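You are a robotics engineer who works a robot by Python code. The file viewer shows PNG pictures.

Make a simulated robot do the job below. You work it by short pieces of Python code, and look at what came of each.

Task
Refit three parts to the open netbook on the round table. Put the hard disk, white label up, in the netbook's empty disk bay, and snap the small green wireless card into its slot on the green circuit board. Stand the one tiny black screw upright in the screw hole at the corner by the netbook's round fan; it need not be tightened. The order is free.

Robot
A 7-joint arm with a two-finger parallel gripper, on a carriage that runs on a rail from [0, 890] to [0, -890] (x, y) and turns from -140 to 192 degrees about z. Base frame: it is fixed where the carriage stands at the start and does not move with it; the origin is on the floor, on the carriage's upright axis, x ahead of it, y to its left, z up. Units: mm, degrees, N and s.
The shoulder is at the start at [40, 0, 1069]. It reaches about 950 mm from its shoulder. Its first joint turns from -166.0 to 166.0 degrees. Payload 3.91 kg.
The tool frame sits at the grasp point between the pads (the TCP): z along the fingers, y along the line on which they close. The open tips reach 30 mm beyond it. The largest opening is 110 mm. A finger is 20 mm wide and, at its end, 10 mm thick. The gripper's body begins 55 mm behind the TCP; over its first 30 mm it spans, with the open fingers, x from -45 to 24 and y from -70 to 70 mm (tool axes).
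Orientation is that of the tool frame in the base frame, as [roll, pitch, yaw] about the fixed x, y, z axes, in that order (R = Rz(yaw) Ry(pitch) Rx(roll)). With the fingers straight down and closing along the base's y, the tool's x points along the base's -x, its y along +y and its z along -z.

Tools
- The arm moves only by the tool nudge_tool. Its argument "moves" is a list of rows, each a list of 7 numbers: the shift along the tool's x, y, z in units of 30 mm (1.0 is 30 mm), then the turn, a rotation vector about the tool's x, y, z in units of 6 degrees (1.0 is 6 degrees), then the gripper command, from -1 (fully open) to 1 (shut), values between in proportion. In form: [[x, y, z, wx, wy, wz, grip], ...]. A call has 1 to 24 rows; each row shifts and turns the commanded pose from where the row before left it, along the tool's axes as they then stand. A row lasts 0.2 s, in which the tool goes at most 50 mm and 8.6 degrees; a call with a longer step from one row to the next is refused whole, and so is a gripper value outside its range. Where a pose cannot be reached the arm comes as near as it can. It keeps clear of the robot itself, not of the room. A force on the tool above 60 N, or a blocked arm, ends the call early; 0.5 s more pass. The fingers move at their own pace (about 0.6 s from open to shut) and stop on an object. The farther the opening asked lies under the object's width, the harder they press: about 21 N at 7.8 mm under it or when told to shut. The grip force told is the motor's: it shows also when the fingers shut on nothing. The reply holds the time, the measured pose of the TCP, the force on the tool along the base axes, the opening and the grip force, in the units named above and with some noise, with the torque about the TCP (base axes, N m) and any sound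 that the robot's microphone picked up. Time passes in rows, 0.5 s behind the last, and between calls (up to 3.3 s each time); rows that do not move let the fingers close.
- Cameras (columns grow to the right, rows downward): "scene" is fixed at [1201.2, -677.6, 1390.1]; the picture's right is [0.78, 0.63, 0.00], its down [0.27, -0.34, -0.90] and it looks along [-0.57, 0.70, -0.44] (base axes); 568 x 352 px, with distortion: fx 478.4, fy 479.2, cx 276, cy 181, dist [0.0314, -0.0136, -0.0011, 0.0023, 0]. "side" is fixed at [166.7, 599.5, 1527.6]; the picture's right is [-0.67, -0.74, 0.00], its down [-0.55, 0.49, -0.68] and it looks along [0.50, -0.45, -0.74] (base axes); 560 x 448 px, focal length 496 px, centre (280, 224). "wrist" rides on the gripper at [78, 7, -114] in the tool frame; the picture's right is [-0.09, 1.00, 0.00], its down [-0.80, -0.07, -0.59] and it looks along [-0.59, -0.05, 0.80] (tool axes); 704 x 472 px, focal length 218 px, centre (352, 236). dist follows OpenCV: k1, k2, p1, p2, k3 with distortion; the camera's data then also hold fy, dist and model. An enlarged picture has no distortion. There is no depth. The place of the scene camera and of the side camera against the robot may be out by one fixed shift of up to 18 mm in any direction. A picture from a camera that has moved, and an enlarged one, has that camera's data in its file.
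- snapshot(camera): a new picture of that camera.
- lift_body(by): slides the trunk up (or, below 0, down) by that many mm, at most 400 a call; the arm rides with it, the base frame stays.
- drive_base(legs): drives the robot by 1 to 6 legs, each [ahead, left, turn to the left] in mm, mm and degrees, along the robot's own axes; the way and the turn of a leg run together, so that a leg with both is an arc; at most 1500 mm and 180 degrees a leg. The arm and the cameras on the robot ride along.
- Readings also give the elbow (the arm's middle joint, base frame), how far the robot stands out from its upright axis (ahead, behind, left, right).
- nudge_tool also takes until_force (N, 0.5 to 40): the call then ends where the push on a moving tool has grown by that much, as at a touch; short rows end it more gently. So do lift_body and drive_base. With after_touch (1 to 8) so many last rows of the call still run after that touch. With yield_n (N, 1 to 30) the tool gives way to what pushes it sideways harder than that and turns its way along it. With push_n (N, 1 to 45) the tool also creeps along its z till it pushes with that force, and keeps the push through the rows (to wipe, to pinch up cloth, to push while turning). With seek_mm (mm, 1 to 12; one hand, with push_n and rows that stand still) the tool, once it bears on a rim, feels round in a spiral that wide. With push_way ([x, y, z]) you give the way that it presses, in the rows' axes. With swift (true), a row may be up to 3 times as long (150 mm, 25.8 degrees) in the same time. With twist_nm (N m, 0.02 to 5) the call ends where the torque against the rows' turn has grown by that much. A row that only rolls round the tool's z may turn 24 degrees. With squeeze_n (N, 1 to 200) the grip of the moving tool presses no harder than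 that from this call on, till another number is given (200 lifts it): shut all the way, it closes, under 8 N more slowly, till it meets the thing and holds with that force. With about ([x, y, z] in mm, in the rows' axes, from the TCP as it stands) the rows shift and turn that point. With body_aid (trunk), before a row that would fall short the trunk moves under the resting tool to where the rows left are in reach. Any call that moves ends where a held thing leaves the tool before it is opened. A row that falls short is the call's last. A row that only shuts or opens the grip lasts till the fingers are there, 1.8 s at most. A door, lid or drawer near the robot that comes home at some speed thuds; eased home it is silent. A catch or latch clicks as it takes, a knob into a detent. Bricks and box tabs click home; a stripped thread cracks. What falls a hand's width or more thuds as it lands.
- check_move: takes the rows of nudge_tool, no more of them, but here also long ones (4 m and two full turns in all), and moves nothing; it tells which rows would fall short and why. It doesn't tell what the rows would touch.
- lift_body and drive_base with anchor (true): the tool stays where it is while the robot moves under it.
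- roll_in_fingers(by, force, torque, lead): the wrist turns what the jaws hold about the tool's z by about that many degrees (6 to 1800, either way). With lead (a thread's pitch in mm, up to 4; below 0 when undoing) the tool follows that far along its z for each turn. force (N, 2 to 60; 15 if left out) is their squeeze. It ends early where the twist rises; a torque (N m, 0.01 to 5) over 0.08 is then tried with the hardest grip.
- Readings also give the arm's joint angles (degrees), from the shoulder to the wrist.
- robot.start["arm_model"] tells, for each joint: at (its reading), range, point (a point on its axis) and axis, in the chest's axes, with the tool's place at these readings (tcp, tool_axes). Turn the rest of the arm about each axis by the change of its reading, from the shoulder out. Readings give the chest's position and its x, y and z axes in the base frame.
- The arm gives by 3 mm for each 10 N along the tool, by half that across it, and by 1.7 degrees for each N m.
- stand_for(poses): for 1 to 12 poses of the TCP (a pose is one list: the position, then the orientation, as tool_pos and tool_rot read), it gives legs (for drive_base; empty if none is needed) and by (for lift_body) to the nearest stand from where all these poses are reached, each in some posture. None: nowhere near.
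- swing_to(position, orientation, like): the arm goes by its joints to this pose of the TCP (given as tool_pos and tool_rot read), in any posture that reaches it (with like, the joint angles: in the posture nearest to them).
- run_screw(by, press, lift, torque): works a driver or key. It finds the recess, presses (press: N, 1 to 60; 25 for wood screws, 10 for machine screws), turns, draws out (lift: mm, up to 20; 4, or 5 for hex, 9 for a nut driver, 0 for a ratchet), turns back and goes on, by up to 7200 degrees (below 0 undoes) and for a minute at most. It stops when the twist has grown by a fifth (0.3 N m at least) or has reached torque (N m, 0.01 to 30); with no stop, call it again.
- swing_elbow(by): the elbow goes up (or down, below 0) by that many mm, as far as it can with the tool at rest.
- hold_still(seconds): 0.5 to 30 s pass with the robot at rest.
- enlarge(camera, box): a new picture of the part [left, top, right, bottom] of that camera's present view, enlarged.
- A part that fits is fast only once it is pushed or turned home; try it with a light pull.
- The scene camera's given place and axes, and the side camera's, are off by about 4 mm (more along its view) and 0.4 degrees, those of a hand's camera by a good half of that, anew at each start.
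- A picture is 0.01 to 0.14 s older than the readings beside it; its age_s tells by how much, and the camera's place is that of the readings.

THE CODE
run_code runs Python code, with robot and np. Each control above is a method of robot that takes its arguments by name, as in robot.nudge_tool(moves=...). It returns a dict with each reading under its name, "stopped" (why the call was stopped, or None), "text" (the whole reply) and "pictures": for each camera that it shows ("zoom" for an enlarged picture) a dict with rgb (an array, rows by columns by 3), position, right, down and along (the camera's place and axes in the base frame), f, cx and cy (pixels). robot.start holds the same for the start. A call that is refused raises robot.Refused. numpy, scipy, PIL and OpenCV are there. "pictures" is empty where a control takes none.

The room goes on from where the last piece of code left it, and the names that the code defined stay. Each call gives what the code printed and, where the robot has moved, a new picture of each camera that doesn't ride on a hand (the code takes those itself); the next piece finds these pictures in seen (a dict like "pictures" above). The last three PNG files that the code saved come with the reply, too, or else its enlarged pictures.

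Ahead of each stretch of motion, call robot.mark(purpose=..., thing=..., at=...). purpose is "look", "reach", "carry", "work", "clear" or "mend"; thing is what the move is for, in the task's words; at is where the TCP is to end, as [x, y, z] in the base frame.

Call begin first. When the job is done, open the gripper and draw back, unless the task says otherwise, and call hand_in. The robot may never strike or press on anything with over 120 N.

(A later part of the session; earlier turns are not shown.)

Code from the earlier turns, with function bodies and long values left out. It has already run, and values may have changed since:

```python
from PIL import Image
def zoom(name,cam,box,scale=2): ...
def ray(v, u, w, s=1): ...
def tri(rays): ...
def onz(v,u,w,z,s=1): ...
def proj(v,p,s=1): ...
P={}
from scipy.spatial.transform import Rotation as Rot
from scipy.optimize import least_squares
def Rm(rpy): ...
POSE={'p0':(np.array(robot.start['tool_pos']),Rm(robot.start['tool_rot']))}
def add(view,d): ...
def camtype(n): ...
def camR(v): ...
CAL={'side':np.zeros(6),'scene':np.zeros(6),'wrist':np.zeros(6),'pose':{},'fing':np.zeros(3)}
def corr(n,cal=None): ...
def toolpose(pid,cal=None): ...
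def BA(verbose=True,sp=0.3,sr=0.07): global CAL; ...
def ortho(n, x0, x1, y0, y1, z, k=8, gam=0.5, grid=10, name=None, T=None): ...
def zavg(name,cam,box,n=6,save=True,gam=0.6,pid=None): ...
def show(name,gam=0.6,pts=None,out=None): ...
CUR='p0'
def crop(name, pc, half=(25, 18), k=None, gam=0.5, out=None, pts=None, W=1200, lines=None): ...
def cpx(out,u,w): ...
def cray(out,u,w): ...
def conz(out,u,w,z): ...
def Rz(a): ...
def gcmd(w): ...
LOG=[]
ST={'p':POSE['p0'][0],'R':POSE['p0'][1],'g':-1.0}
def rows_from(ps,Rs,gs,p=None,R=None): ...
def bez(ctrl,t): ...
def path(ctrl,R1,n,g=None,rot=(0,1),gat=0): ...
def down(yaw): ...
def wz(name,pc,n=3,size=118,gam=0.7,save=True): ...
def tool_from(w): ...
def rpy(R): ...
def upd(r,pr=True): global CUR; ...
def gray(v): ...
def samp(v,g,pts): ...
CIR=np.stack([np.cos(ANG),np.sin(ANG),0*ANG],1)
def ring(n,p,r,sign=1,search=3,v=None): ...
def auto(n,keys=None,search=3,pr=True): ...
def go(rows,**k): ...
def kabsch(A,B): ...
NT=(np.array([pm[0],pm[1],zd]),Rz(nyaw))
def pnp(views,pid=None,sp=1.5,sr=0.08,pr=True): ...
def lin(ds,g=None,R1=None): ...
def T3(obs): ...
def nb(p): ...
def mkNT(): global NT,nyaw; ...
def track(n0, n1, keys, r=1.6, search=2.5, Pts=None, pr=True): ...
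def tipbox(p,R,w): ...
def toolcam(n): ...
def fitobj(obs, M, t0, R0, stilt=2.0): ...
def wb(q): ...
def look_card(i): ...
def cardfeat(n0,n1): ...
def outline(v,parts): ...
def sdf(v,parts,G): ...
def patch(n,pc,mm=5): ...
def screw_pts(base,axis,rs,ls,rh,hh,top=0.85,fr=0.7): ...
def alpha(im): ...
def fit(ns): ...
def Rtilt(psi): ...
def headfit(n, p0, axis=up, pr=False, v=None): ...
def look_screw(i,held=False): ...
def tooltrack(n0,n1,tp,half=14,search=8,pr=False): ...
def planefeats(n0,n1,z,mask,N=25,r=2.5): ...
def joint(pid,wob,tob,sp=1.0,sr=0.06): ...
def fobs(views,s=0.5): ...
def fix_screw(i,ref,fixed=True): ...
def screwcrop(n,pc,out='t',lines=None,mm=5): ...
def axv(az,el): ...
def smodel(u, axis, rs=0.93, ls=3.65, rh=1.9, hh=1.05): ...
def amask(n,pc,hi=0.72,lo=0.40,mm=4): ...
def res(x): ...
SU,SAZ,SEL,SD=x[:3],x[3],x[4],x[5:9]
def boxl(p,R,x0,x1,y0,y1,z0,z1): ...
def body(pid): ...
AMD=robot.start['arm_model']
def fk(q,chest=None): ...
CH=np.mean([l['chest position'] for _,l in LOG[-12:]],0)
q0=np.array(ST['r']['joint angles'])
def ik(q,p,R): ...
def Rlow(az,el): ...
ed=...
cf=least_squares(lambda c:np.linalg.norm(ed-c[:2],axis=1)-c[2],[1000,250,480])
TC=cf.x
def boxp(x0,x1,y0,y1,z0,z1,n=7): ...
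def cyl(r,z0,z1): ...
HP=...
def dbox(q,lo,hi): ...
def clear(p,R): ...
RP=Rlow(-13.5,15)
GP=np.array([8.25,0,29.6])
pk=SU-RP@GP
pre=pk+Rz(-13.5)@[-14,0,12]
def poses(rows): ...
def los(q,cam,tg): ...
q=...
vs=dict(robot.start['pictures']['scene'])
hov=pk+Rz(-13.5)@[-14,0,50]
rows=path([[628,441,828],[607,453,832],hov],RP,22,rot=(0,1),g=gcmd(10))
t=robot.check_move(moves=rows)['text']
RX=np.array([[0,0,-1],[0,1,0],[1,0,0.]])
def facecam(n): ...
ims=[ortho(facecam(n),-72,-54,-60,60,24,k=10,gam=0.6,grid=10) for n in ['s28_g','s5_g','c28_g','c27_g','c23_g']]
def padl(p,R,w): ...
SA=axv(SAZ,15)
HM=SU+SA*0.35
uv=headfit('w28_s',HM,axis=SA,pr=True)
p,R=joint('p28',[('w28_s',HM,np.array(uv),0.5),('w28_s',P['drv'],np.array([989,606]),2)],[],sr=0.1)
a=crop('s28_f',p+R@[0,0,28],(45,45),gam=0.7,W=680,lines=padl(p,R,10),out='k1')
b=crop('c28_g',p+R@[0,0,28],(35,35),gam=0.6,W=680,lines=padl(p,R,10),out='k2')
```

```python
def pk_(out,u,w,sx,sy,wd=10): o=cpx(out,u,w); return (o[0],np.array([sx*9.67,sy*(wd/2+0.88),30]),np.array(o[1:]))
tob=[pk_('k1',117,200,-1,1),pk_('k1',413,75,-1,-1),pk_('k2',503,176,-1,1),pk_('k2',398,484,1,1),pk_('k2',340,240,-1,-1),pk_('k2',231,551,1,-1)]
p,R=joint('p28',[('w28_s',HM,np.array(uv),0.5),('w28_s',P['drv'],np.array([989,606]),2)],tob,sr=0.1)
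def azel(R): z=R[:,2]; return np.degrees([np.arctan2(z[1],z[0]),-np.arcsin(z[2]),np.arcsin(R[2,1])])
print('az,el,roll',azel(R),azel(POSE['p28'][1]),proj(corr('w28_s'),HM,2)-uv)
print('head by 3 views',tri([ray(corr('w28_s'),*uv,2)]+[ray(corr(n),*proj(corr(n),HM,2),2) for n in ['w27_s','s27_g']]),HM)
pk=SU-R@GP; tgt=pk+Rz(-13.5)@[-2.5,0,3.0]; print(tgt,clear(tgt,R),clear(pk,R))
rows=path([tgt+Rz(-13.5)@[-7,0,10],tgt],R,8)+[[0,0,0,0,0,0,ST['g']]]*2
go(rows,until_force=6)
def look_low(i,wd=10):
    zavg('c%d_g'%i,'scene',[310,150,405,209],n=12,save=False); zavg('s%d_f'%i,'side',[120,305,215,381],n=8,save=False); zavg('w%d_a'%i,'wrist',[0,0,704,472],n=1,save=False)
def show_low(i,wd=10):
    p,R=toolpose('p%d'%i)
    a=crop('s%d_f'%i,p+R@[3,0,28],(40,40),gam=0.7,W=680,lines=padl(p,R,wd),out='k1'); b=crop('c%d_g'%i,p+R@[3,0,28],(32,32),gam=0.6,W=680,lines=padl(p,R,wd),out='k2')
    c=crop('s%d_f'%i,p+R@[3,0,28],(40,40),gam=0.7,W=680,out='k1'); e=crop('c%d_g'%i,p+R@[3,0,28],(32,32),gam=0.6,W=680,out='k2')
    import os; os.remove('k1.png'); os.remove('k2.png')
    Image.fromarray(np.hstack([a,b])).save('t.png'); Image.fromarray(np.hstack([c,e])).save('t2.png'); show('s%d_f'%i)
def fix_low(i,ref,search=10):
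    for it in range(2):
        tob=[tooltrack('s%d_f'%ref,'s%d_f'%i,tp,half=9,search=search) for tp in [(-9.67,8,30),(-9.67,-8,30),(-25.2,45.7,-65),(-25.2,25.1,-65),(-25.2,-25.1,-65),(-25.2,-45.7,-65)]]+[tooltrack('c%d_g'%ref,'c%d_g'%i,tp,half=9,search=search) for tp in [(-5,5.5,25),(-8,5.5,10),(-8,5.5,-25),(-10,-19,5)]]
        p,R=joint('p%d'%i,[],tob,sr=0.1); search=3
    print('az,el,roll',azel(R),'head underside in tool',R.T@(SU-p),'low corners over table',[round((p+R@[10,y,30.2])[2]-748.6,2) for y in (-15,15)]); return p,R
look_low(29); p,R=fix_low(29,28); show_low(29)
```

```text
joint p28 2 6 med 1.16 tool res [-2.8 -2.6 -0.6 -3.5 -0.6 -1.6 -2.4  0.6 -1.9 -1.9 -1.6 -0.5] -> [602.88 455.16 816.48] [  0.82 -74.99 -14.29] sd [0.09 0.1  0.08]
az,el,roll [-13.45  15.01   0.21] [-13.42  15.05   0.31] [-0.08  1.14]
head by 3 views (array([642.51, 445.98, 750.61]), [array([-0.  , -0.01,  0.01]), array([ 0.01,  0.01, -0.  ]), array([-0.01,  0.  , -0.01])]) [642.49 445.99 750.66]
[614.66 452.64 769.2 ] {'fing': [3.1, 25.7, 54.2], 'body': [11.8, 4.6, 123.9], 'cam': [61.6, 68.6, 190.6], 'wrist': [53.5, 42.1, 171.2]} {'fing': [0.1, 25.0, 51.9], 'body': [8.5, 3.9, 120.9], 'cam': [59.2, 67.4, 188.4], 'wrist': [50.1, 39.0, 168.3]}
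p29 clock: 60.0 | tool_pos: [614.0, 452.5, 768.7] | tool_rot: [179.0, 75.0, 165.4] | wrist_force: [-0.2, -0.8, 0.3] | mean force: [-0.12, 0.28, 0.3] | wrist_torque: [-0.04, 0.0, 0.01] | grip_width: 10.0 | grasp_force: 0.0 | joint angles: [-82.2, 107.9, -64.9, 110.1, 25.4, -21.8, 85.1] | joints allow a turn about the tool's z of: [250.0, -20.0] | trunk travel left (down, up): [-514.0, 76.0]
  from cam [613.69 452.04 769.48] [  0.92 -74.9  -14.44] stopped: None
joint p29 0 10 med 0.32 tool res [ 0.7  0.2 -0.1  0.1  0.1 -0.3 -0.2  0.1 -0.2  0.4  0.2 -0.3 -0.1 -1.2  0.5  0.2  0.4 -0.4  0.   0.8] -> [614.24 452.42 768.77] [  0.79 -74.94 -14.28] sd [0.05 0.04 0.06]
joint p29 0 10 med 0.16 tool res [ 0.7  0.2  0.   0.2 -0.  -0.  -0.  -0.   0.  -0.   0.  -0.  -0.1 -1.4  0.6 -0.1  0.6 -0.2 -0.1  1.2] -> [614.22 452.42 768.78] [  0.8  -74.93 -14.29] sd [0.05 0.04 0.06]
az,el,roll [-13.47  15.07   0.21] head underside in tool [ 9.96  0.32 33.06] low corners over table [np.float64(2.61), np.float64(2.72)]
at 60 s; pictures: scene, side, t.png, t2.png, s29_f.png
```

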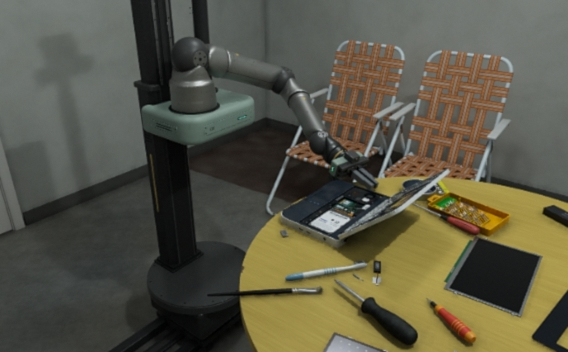

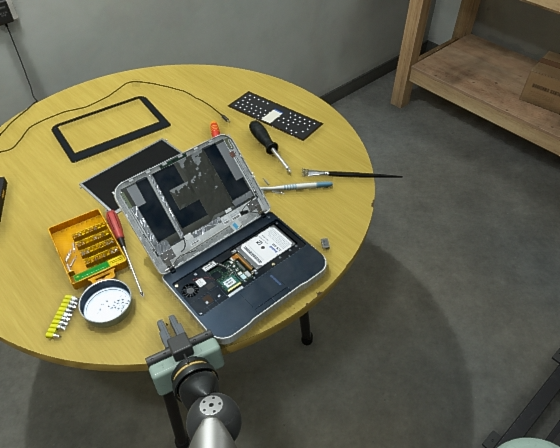

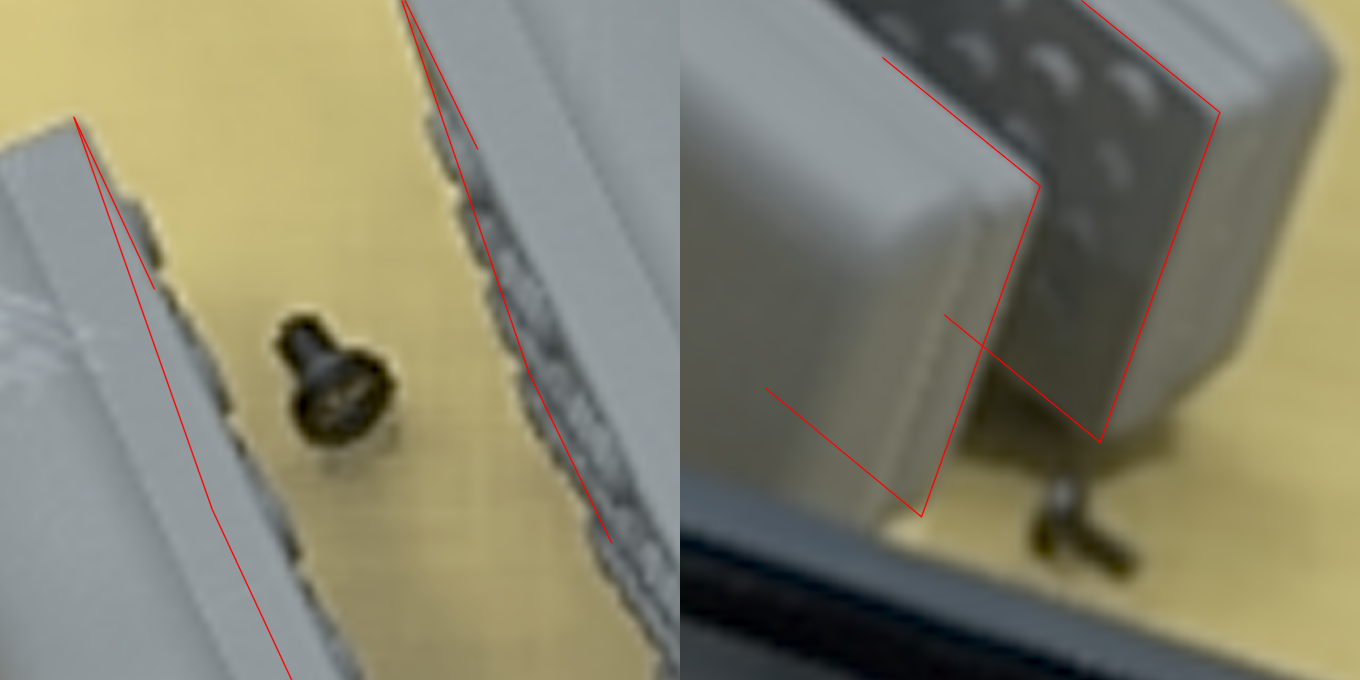

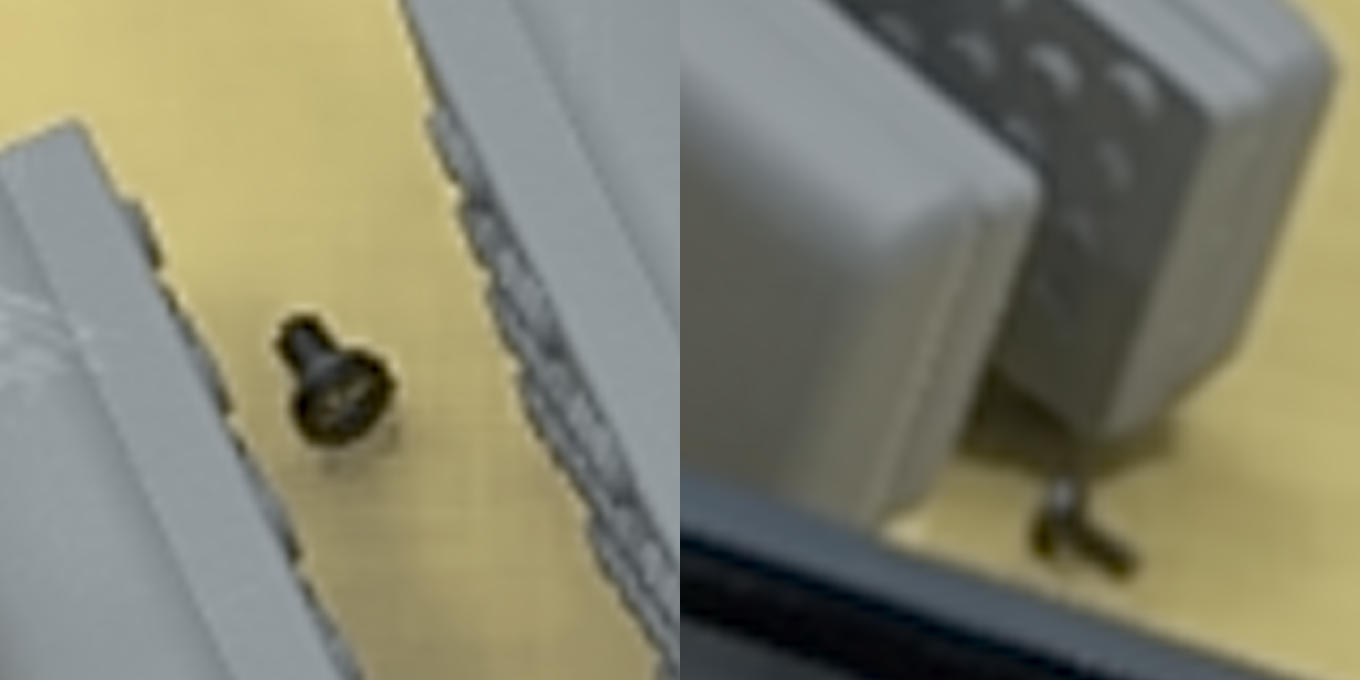

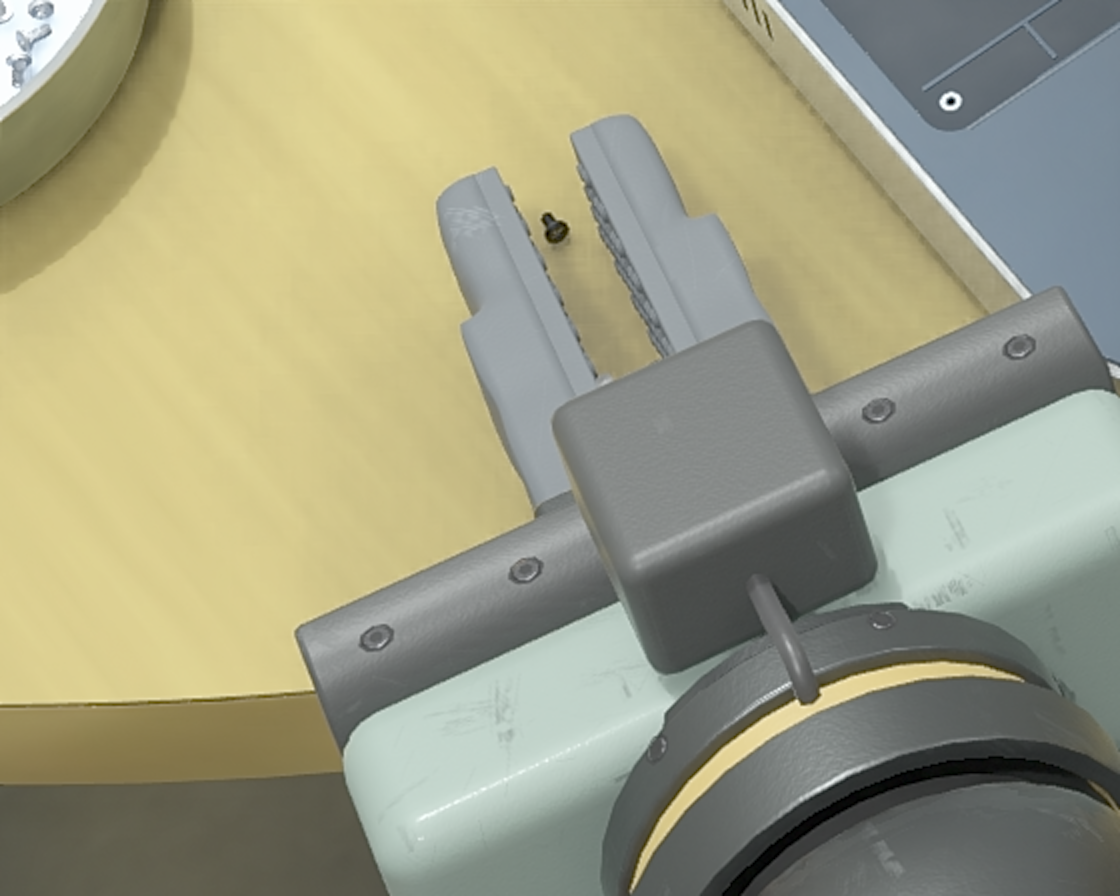

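```python
d=R@(R.T@(SU-p)-[8.45,-0.25,29.4]); print(d)
go(lin([d*0.4,d*0.4,d*0.2,[0,0,0],[0,0,0]]))
look_low(30); p,R=fix_low(30,29)
def show_low(i,wd=10,U=None,A=None):
    p,R=toolpose('p%d'%i); U=SU if U is None else U; A=SA if A is None else A; rows_=[]
    for ov in (1,0):
        rows_.append(np.hstack([crop(n,p+R@[5,0,29],(h,h*0.72),gam=0.6,W=680,lines=(padl(p,R,wd)+outline(corr(n),smodel(U,A,1.0,4.0,1.9,0.9))) if ov else None,out=o)[:488] for n,h,o in (('s%d_f'%i,40,'k1'),('c%d_g'%i,30,'k2'))]))
    import os; os.remove('k1.png'); os.remove('k2.png'); Image.fromarray(np.vstack(rows_)).save('t.png')
show_low(30)
```

```text
[ 3.19 -0.17 -2.41]
p30 clock: 61.1 | tool_pos: [615.8, 452.5, 767.5] | tool_rot: [179.0, 75.0, 165.4] | wrist_force: [0.3, 0.3, -0.2] | mean force: [0.18, -0.23, 0.13] | wrist_torque: [0.02, 0.0, 0.01] | grip_width: 10.0 | grasp_force: 0.1 | joint angles: [-81.8, 108.3, -65.1, 109.4, 25.7, -21.5, 85.0] | joints allow a turn about the tool's z of: [250.0, -20.0] | trunk travel left (down, up): [-514.0, 76.0]
  from cam [616.93 453.37 766.75] [  1.03 -74.97 -14.53] stopped: None
joint p30 0 10 med 0.24 tool res [ 0.3 -0.   0.  -0.  -0.1  0.   0.2  0.  -0.5  0.1  0.5  0.1  0.4 -0.2 -0.3 -0.4  0.4  0.   0.4  0.3] -> [617.01 452.72 766.46] [  0.96 -74.92 -14.45] sd [0.05 0.04 0.05]
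joint p30 0 10 med 0.07 tool res [ 0.  -0.  -0.  -0.1  0.1 -0.   0.  -0.1 -0.  -0.2 -0.   0.4  0.  -0.5  0.   0.1  0.   0.1  0.1  0.1] -> [617.02 452.71 766.44] [  0.93 -74.92 -14.41] sd [0.04 0.04 0.05]
az,el,roll [-13.45  15.08   0.24] head underside in tool [ 8.39 -0.62 29.88] low corners over table [np.float64(0.27), np.float64(0.39)]
at 61 s; pictures: scene, side, t.png
```

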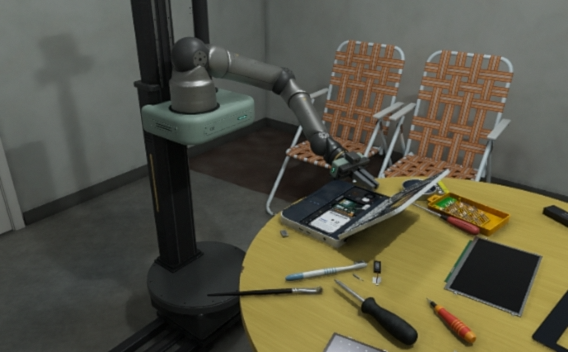

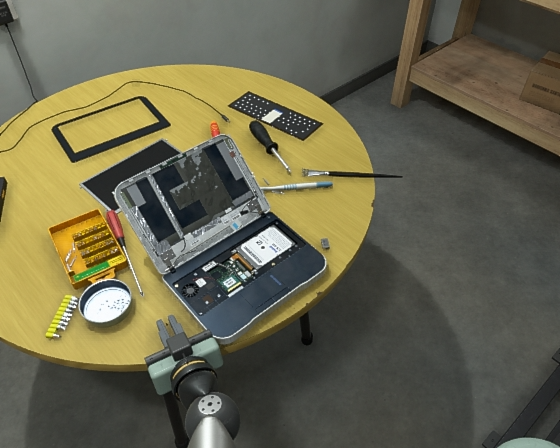

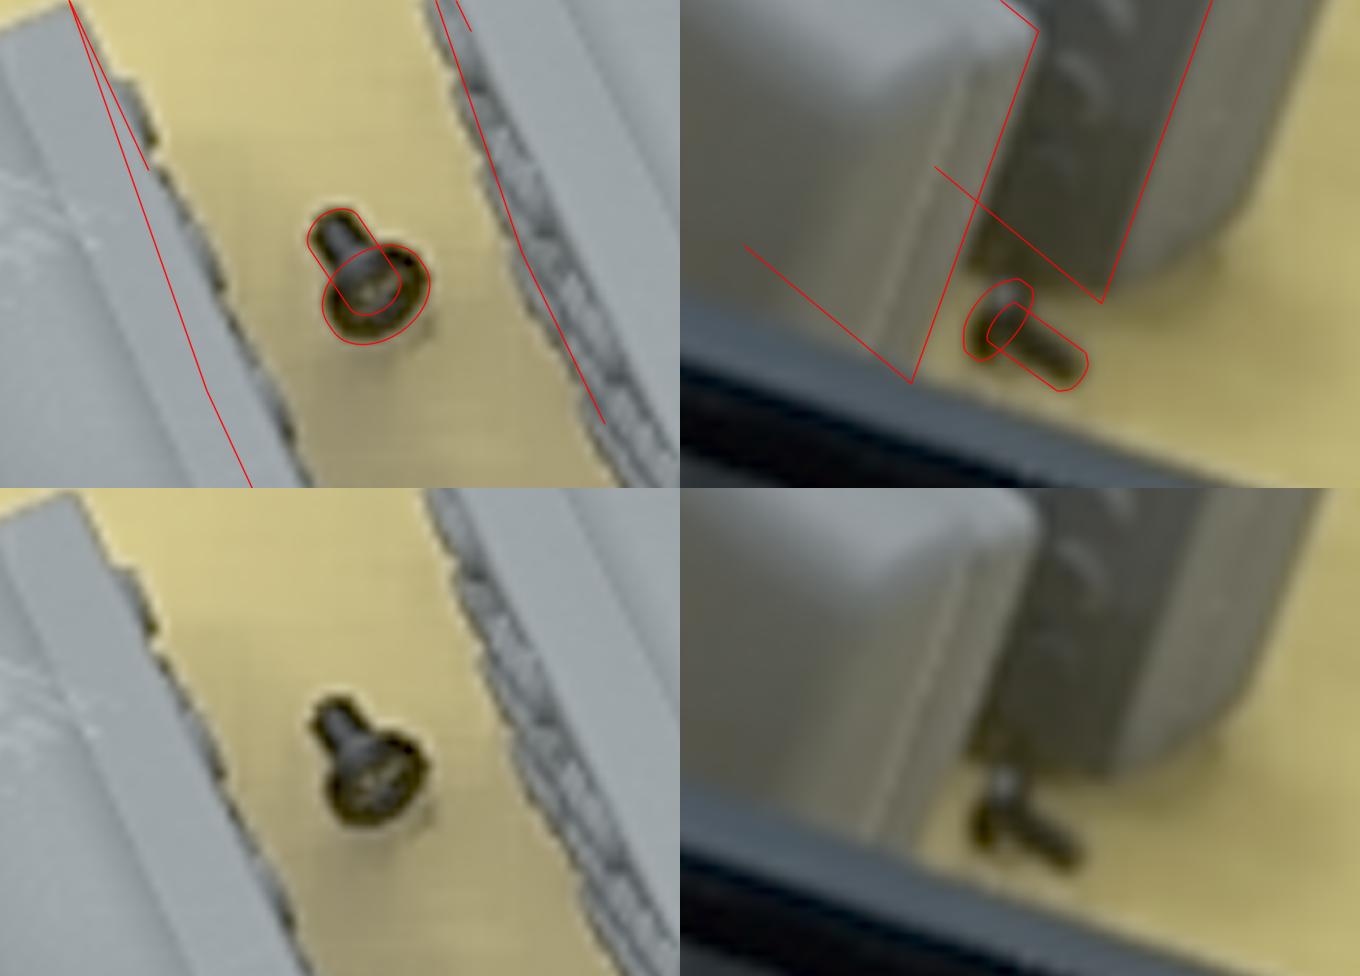

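```python
d=R@(R.T@(SU-p)-[8.5,-0.33,29.35]); d[2]=0; print(d)
go(lin([d,[0,0,0],[0,0,0]]))
look_low(31); p,R=fix_low(31,30); show_low(31)
```

```text
[ 0.46 -0.41  0.  ]
p31 clock: 61.8 | tool_pos: [617.9, 452.7, 767.5] | tool_rot: [179.0, 75.0, 165.4] | wrist_force: [-0.5, -1.2, -0.5] | mean force: [0.13, 0.3, 0.39] | wrist_torque: [0.03, 0.0, 0.01] | grip_width: 10.0 | grasp_force: 0.2 | joint angles: [-81.6, 108.2, -65.1, 109.2, 25.6, -21.5, 85.0] | joints allow a turn about the tool's z of: [250.0, -20.0] | trunk travel left (down, up): [-514.0, 76.0]
  from cam [618.09 453.41 767.62] [  1.09 -74.96 -14.51] stopped: None
joint p31 0 10 med 0.24 tool res [ 0.2 -0.2 -0.8 -0.   0.4 -0.2 -0.1  0.2 -0.1  0.3  0.1 -0.1  0.1  0.2  0.2  0.1 -0.2 -0.4 -0.5  0. ] -> [618.42 452.57 766.45] [  1.   -74.9  -14.46] sd [0.05 0.04 0.05]
joint p31 0 10 med 0.07 tool res [ 0.6 -0.1 -0.8 -0.   0.5 -0.  -0.1 -0.  -0.1  0.1 -0.1  0.1  0.1 -0.1  0.1 -0.1  0.1 -0.1  0.  -0.1] -> [618.43 452.58 766.46] [  1.03 -74.91 -14.49] sd [0.05 0.04 0.05]
az,el,roll [-13.43  15.09   0.27] head underside in tool [ 8.76 -0.83 28.54] low corners over table [np.float64(0.27), np.float64(0.41)]
at 62 s; pictures: scene, side, t.png
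```

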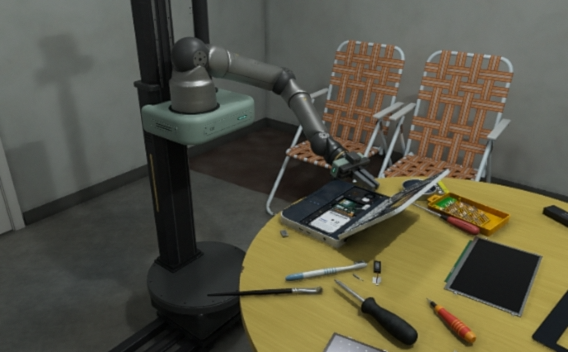

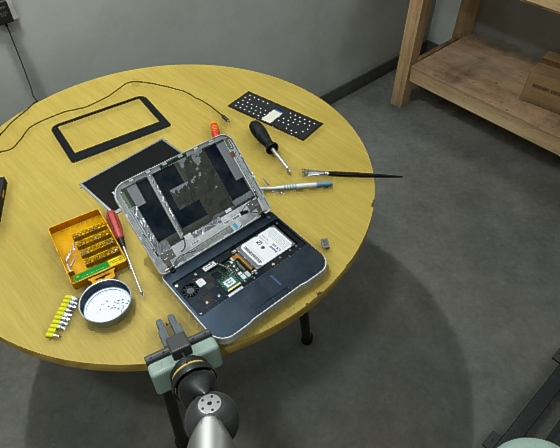

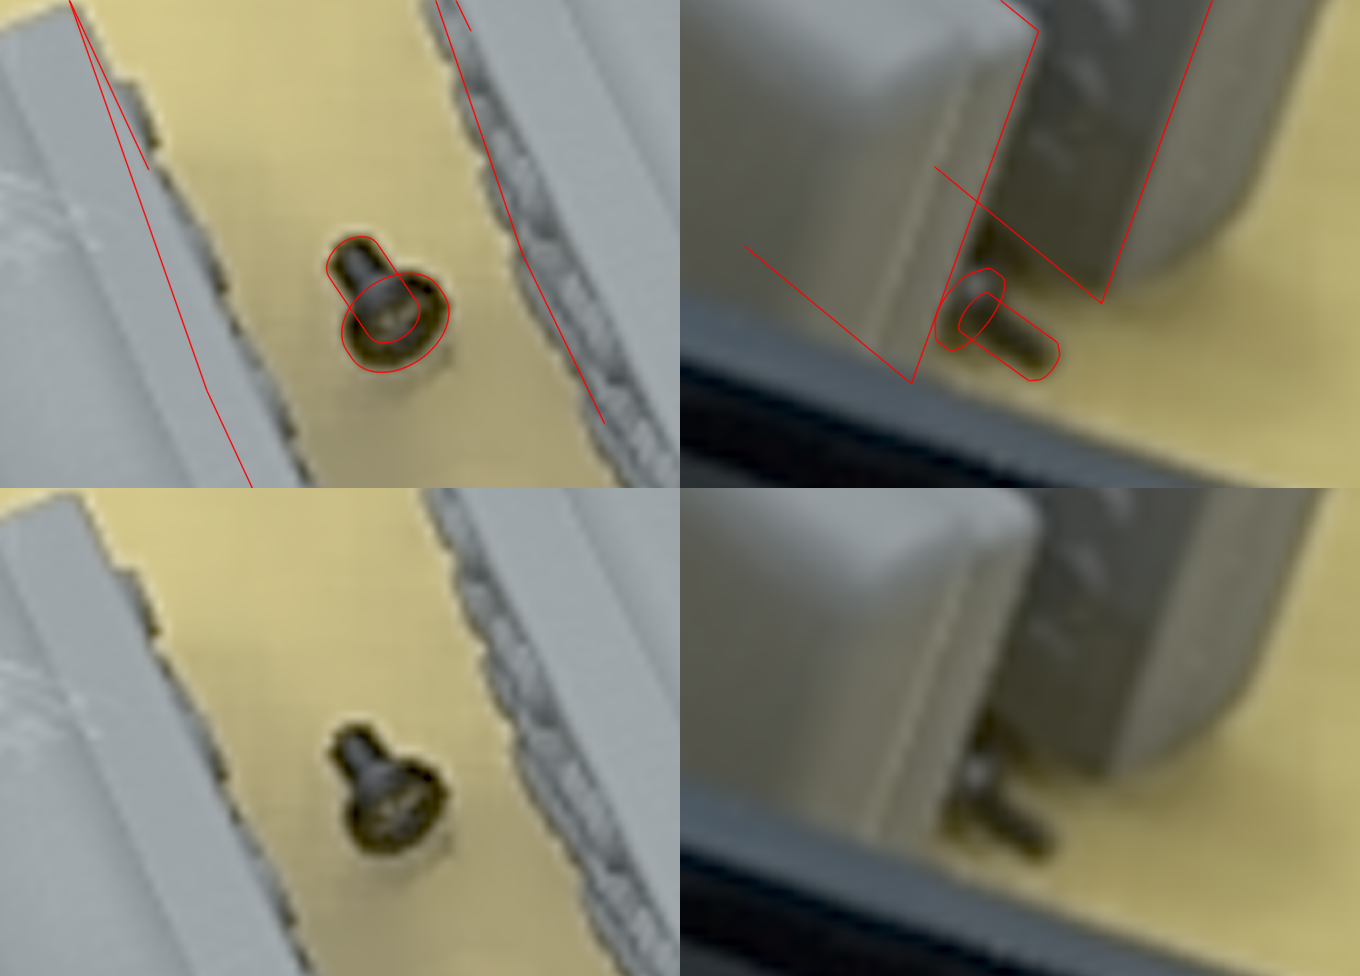

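```python
def trim_low(gain,want=(-0.33,29.35),zc=0.3):
    global p,R
    e=R.T@(SU-p); h=Rz(-13.45); d=h@np.array([(e[2]-want[1])/0.966,e[1]-want[0],0]); d[2]=zc-((p+R@[10,0,30.2])[2]-748.6); d*=gain
    p0_=p.copy(); i=int(CUR[1:]); r=robot.nudge_tool(moves=lin([d,[0,0,0],[0,0,0]])); upd(r,pr=False)
    look_low(i+1); p,R=fix_low(i+1,30); print('cmd',d,'got',p-p0_,r['joint angles'],r.get('mean force')); return R.T@(SU-p)
e=trim_low(0.6); show_low(int(CUR[1:]))
```

```text
joint p32 0 10 med 0.29 tool res [-1.   0.6  1.  -0.4  0.1 -0.3  0.2 -0.1 -0.1  0.1  0.   0.3 -0.1 -0.6  0.5  0.2  0.5 -0.3 -0.6  0.6] -> [618.08 452.24 766.15] [  1.21 -75.04 -14.63] sd [0.05 0.05 0.06]
joint p32 0 10 med 0.27 tool res [-1.1  0.8  0.9 -0.6  0.1 -0.3  0.1 -0.3  0.1  0.3  0.   0.2 -0.2 -0.6  0.5  0.   0.6 -0.1 -0.8  0.6] -> [618.07 452.23 766.16] [  1.17 -75.02 -14.58] sd [0.05 0.05 0.06]
az,el,roll [-13.37  14.98   0.3 ] head underside in tool [ 8.46 -0.44 28.7 ] low corners over table [np.float64(0.01), np.float64(0.17)]
cmd [-0.56 -0.18 -0.02] got [-0.36 -0.35 -0.3 ] [-81.7, 108.5, -65.1, 109.2, 25.9, -21.5, 85.0] [1.21, 0.69, 1.79]
at 63 s; pictures: scene, side, t.png
```

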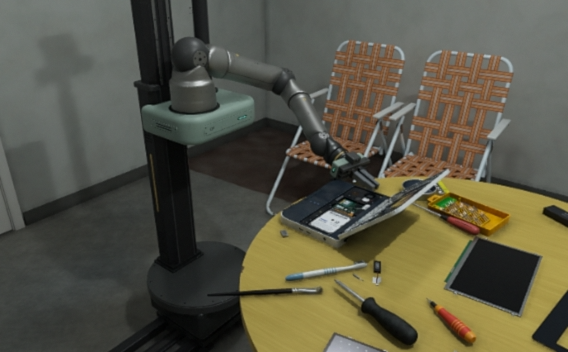

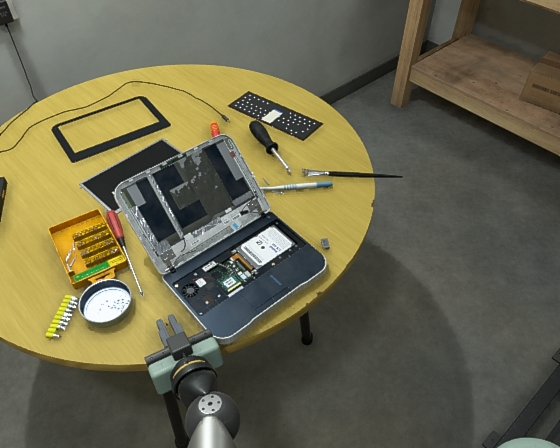

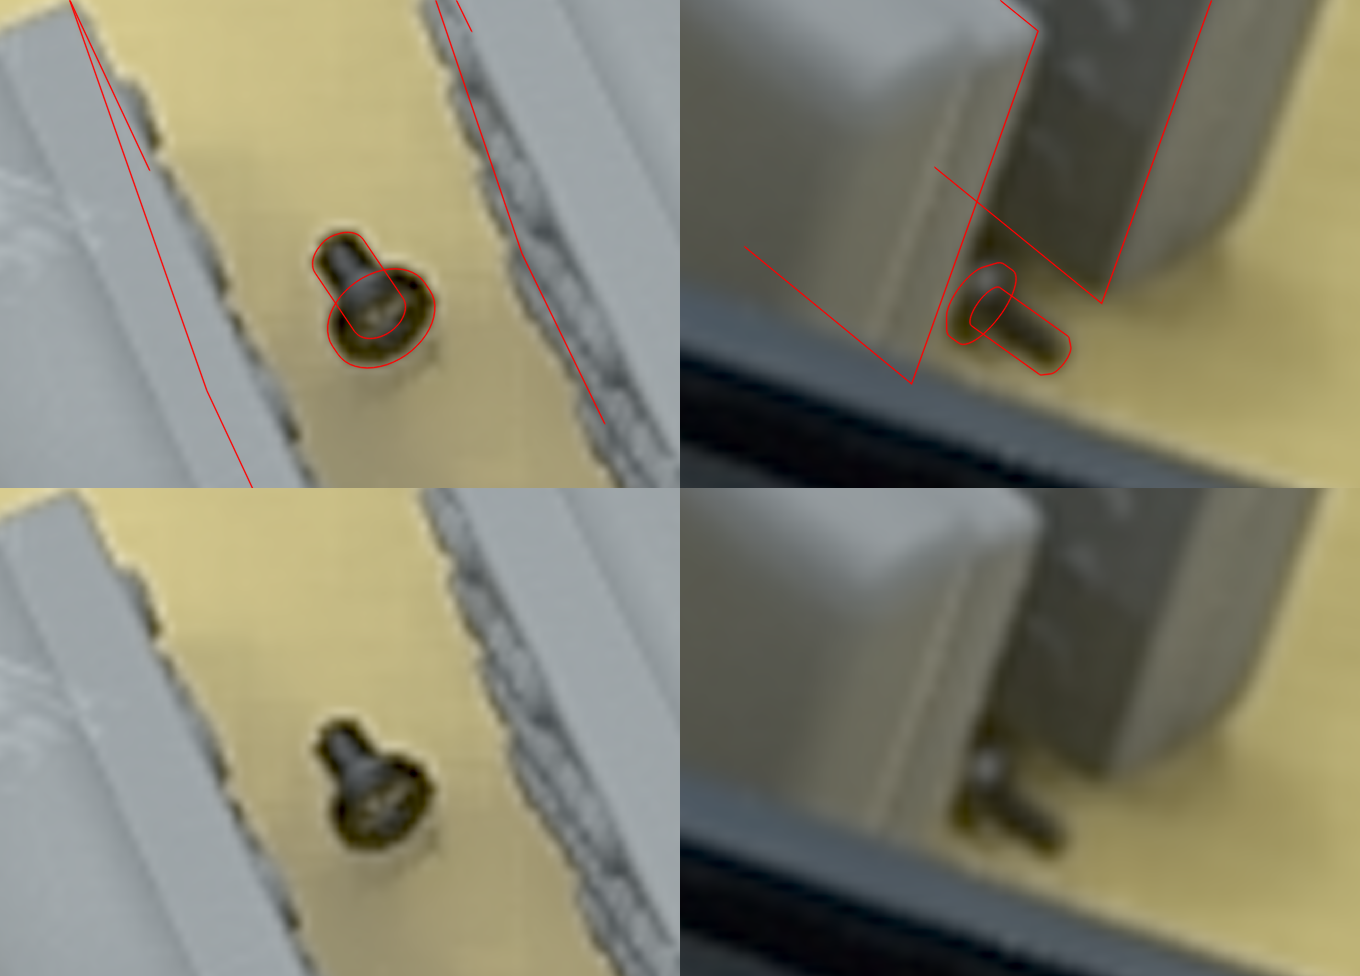

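```python
def step_low(d):
    global p,R
    d=Rz(-13.45)@np.array(d,float); p0_=p.copy(); i=int(CUR[1:]); r=robot.nudge_tool(moves=lin([d,[0,0,0],[0,0,0]])); upd(r,pr=False)
    look_low(i+1); p,R=fix_low(i+1,30); print('cmd',d,'got',p-p0_,r['joint angles'],r.get('mean force')); show_low(i+1)
step_low([-0.2,0,0.5])
```

```text
joint p33 0 10 med 0.23 tool res [-0.8  0.7  0.6 -0.4 -0.1 -0.1 -0.1 -0.6  0.1  0.1  0.2  0.3  0.2 -0.2  0.2 -0.1  0.2  0.1 -0.9  0.3] -> [618.09 452.31 766.19] [  0.95 -74.95 -14.4 ] sd [0.05 0.04 0.05]
joint p33 0 10 med 0.2 tool res [-0.6  0.6  0.7 -0.1 -0.1  0.  -0.1 -0.6  0.6  0.1 -0.   0.2  0.  -0.6  0.7  0.1  0.7  0.1 -0.7  0.1] -> [618.1  452.3  766.18] [  0.95 -74.96 -14.4 ] sd [0.05 0.04 0.05]
az,el,roll [-13.42  15.04   0.25] head underside in tool [ 8.45 -0.49 28.71] low corners over table [np.float64(0.02), np.float64(0.15)]
cmd [-0.19  0.05  0.5 ] got [0.03 0.07 0.02] [-81.7, 108.3, -65.1, 109.2, 25.7, -21.5, 85.0] [0.44, 0.09, 0.69]
at 63 s; pictures: scene, side, t.png
```

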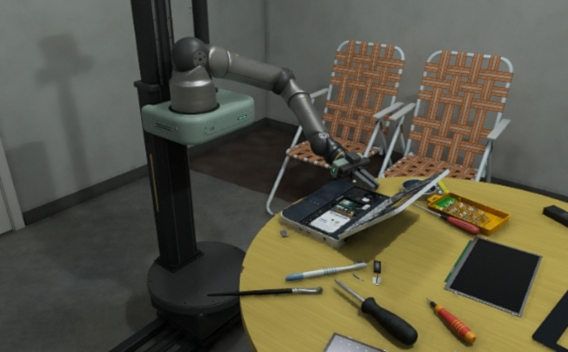

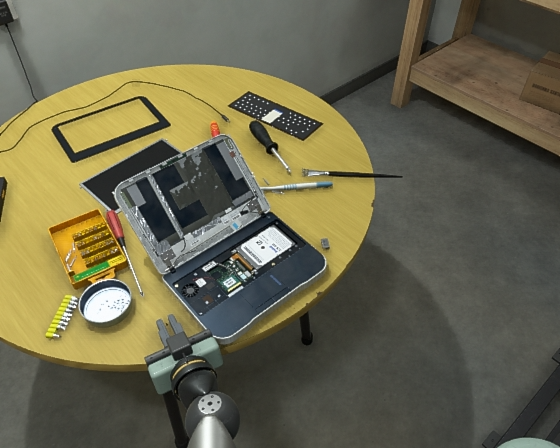

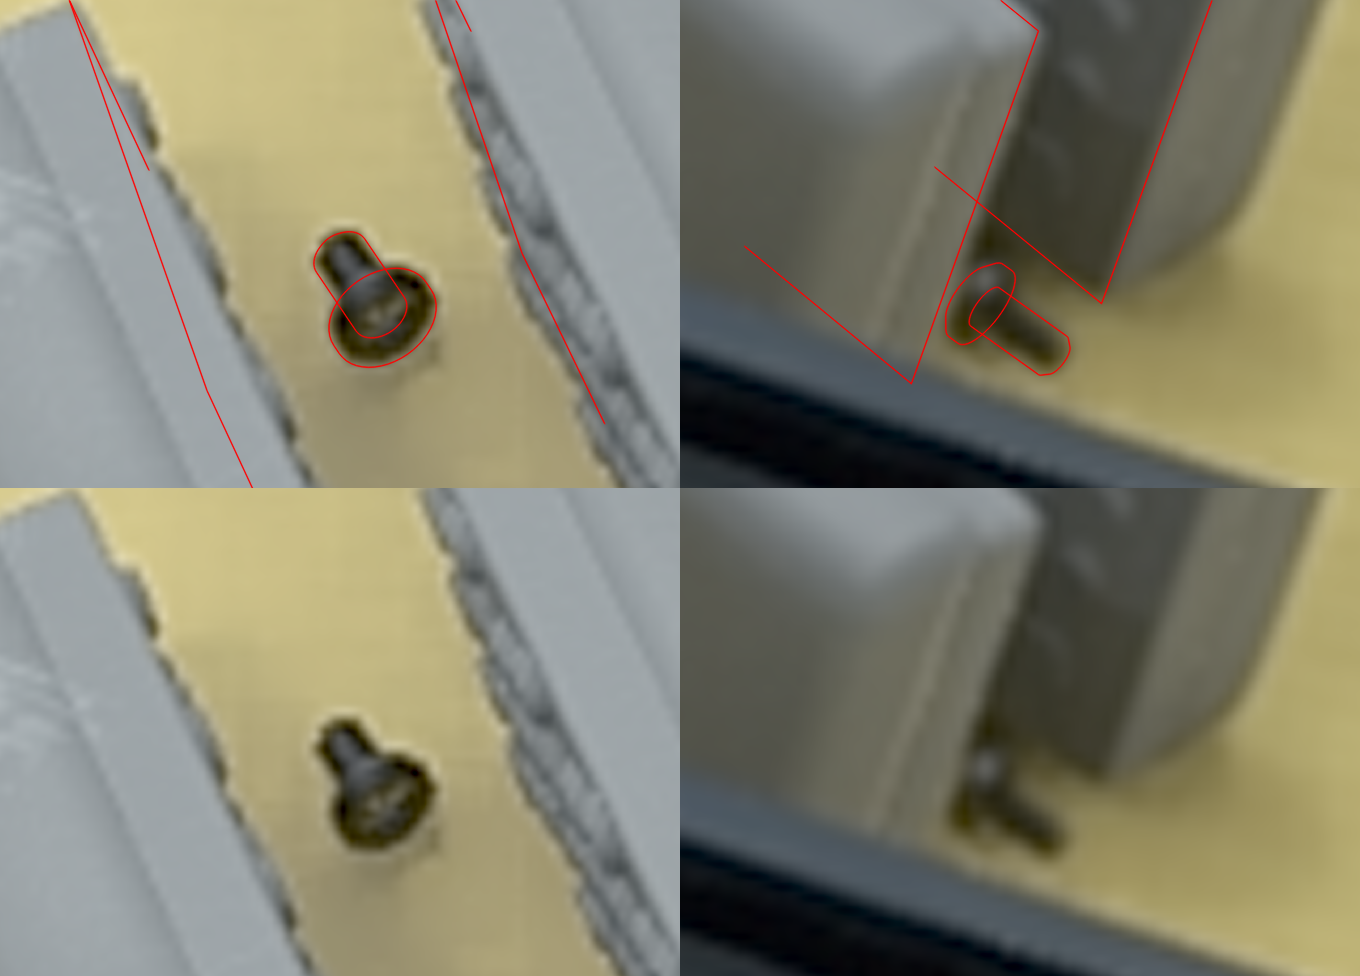

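```python
step_low([-0.16,0,0.2]); print(POSE['p33'][0]-toolpose('p33')[0],POSE[CUR][0]-toolpose(CUR)[0])
```

```text
joint p34 0 10 med 0.76 tool res [-0.2  0.1 -0.5  0.3 -0.5  0.2 -0.9 -0.   1.5 -0.4  1.9 -0.  -2.1 -6.4 47.9 34.6 45.8 32.7 -2.2 -5.5] -> [616.88 451.75 767.69] [  1.08 -74.88 -14.55] sd [0.21 0.09 0.34]
joint p34 0 10 med 0.21 tool res [ 0.2  0.  -0.7  0.  -0.1 -0.1 -0.4 -0.   0.3  0.1  0.7  0.1 -0.1 -0.2  0.5  0.5 -0.2 -0.2 -0.1 -0.2] -> [617.26 451.61 767.08] [  1.02 -74.91 -14.48] sd [0.05 0.04 0.05]
az,el,roll [-13.43  15.09   0.26] head underside in tool [ 9.13  0.37 29.58] low corners over table [np.float64(0.89), np.float64(1.03)]
cmd [-0.16  0.04  0.2 ] got [-0.84 -0.69  0.9 ] [-81.7, 108.1, -65.0, 109.5, 25.6, -21.7, 85.0] [-0.05, 0.46, 0.35]
[-0.22 -0.96  0.04] [-1.98  0.93  0.68]
at 64 s; pictures: scene, side, t.png
```

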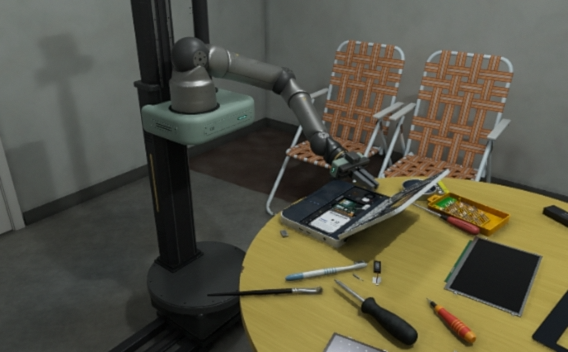

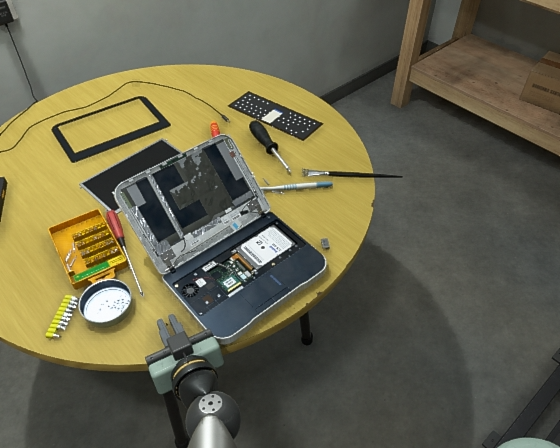

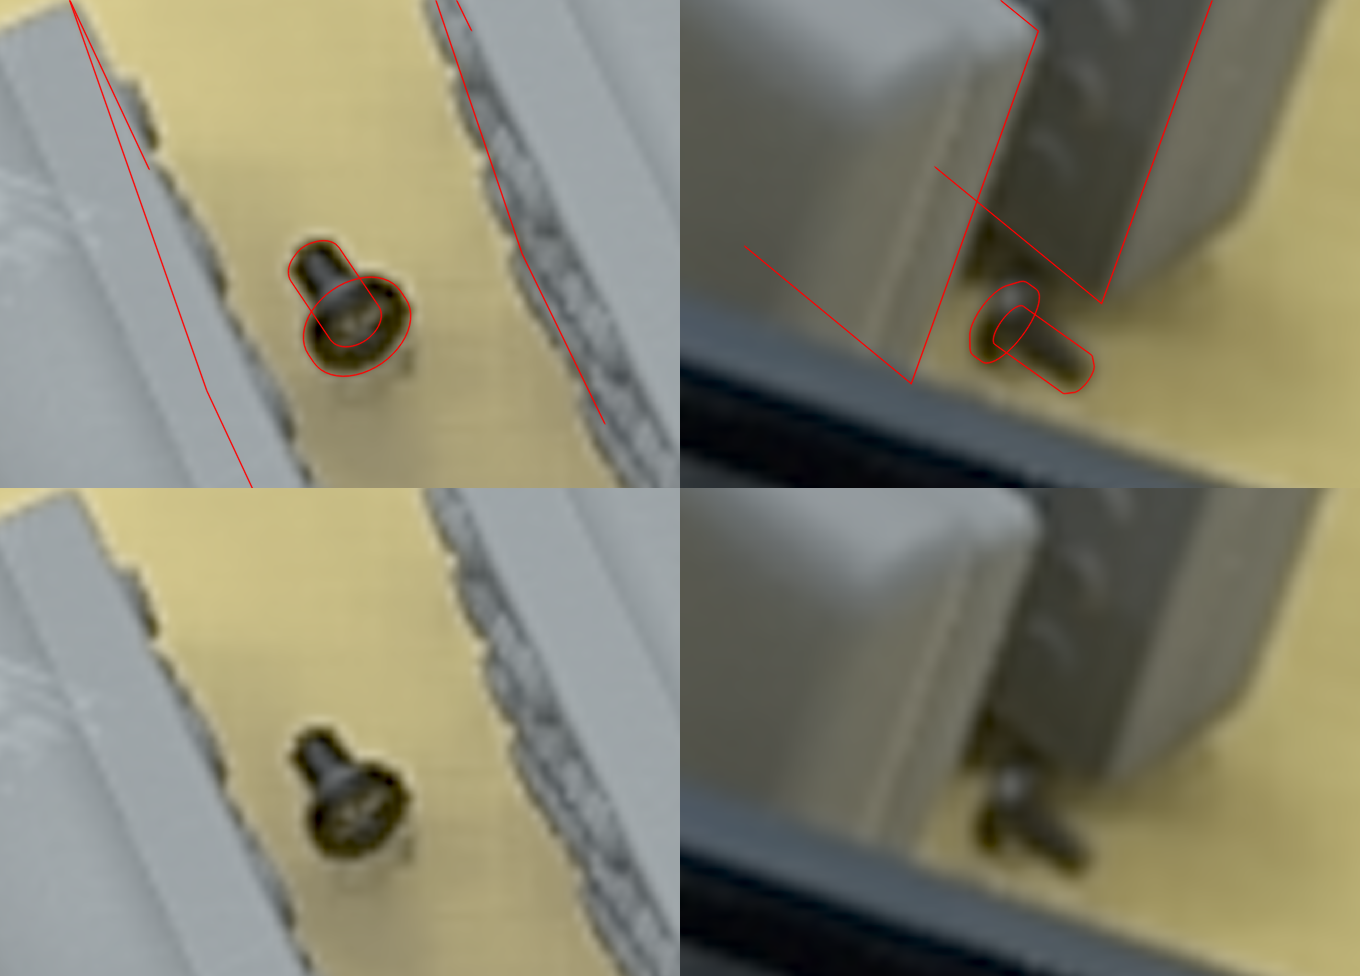

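```python
def creep(d,s=0.15):
    n=max(1,int(np.ceil(np.linalg.norm(d)/s))); return lin([np.array(d)/n]*n+[[0,0,0]]*2)
def creep_low(want=(-0.33,29.35),zc=0.35):
    global p,R
    e=R.T@(SU-p); dz=zc-((p+R@[10,0,30.2])[2]-748.6); d=Rz(-13.45)@np.array([(e[2]-want[1]+dz*0.26)/0.966,e[1]-want[0],dz])
    p0_=p.copy(); i=int(CUR[1:]); r=robot.nudge_tool(moves=creep(d)); upd(r,pr=False)
    look_low(i+1); CAL['pose'][CUR]=np.r_[p0_+d-POSE[CUR][0],0,0,0]; p,R=fix_low(i+1,30,search=6); print('cmd',d,'got',p-p0_,r['joint angles'],r.get('mean force')); show_low(i+1)
creep_low()
```

```text
joint p35 0 10 med 0.29 tool res [-0.2  0.  -0.2 -0.2 -0.4  0.1 -0.3 -0.2  0.6  0.3  0.7 -0.  -0.3 -0.3  0.5  0.3  0.   0.1 -0.  -0. ] -> [617.42 453.05 766.22] [  1.07 -74.93 -14.56] sd [0.05 0.04 0.05]
joint p35 0 10 med 0.08 tool res [-0.1 -0.1 -0.1 -0.1 -0.  -0.1 -0.  -0.1 -0.   0.6  0.6 -0.1  0.1 -0.   0.1 -0.   0.1 -0.   0.1 -0. ] -> [617.43 453.05 766.23] [  1.1  -74.93 -14.58] sd [0.04 0.04 0.05]
az,el,roll [-13.45  15.06   0.29] head underside in tool [ 8.27 -1.06 29.52] low corners over table [np.float64(0.05), np.float64(0.2)]
cmd [ 0.23  0.67 -0.61] got [ 0.17  1.44 -0.85] [-81.8, 108.2, -65.1, 109.3, 25.8, -21.4, 84.9] [0.09, 0.11, -0.25]
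at 66 s; pictures: scene, side, t.png
```

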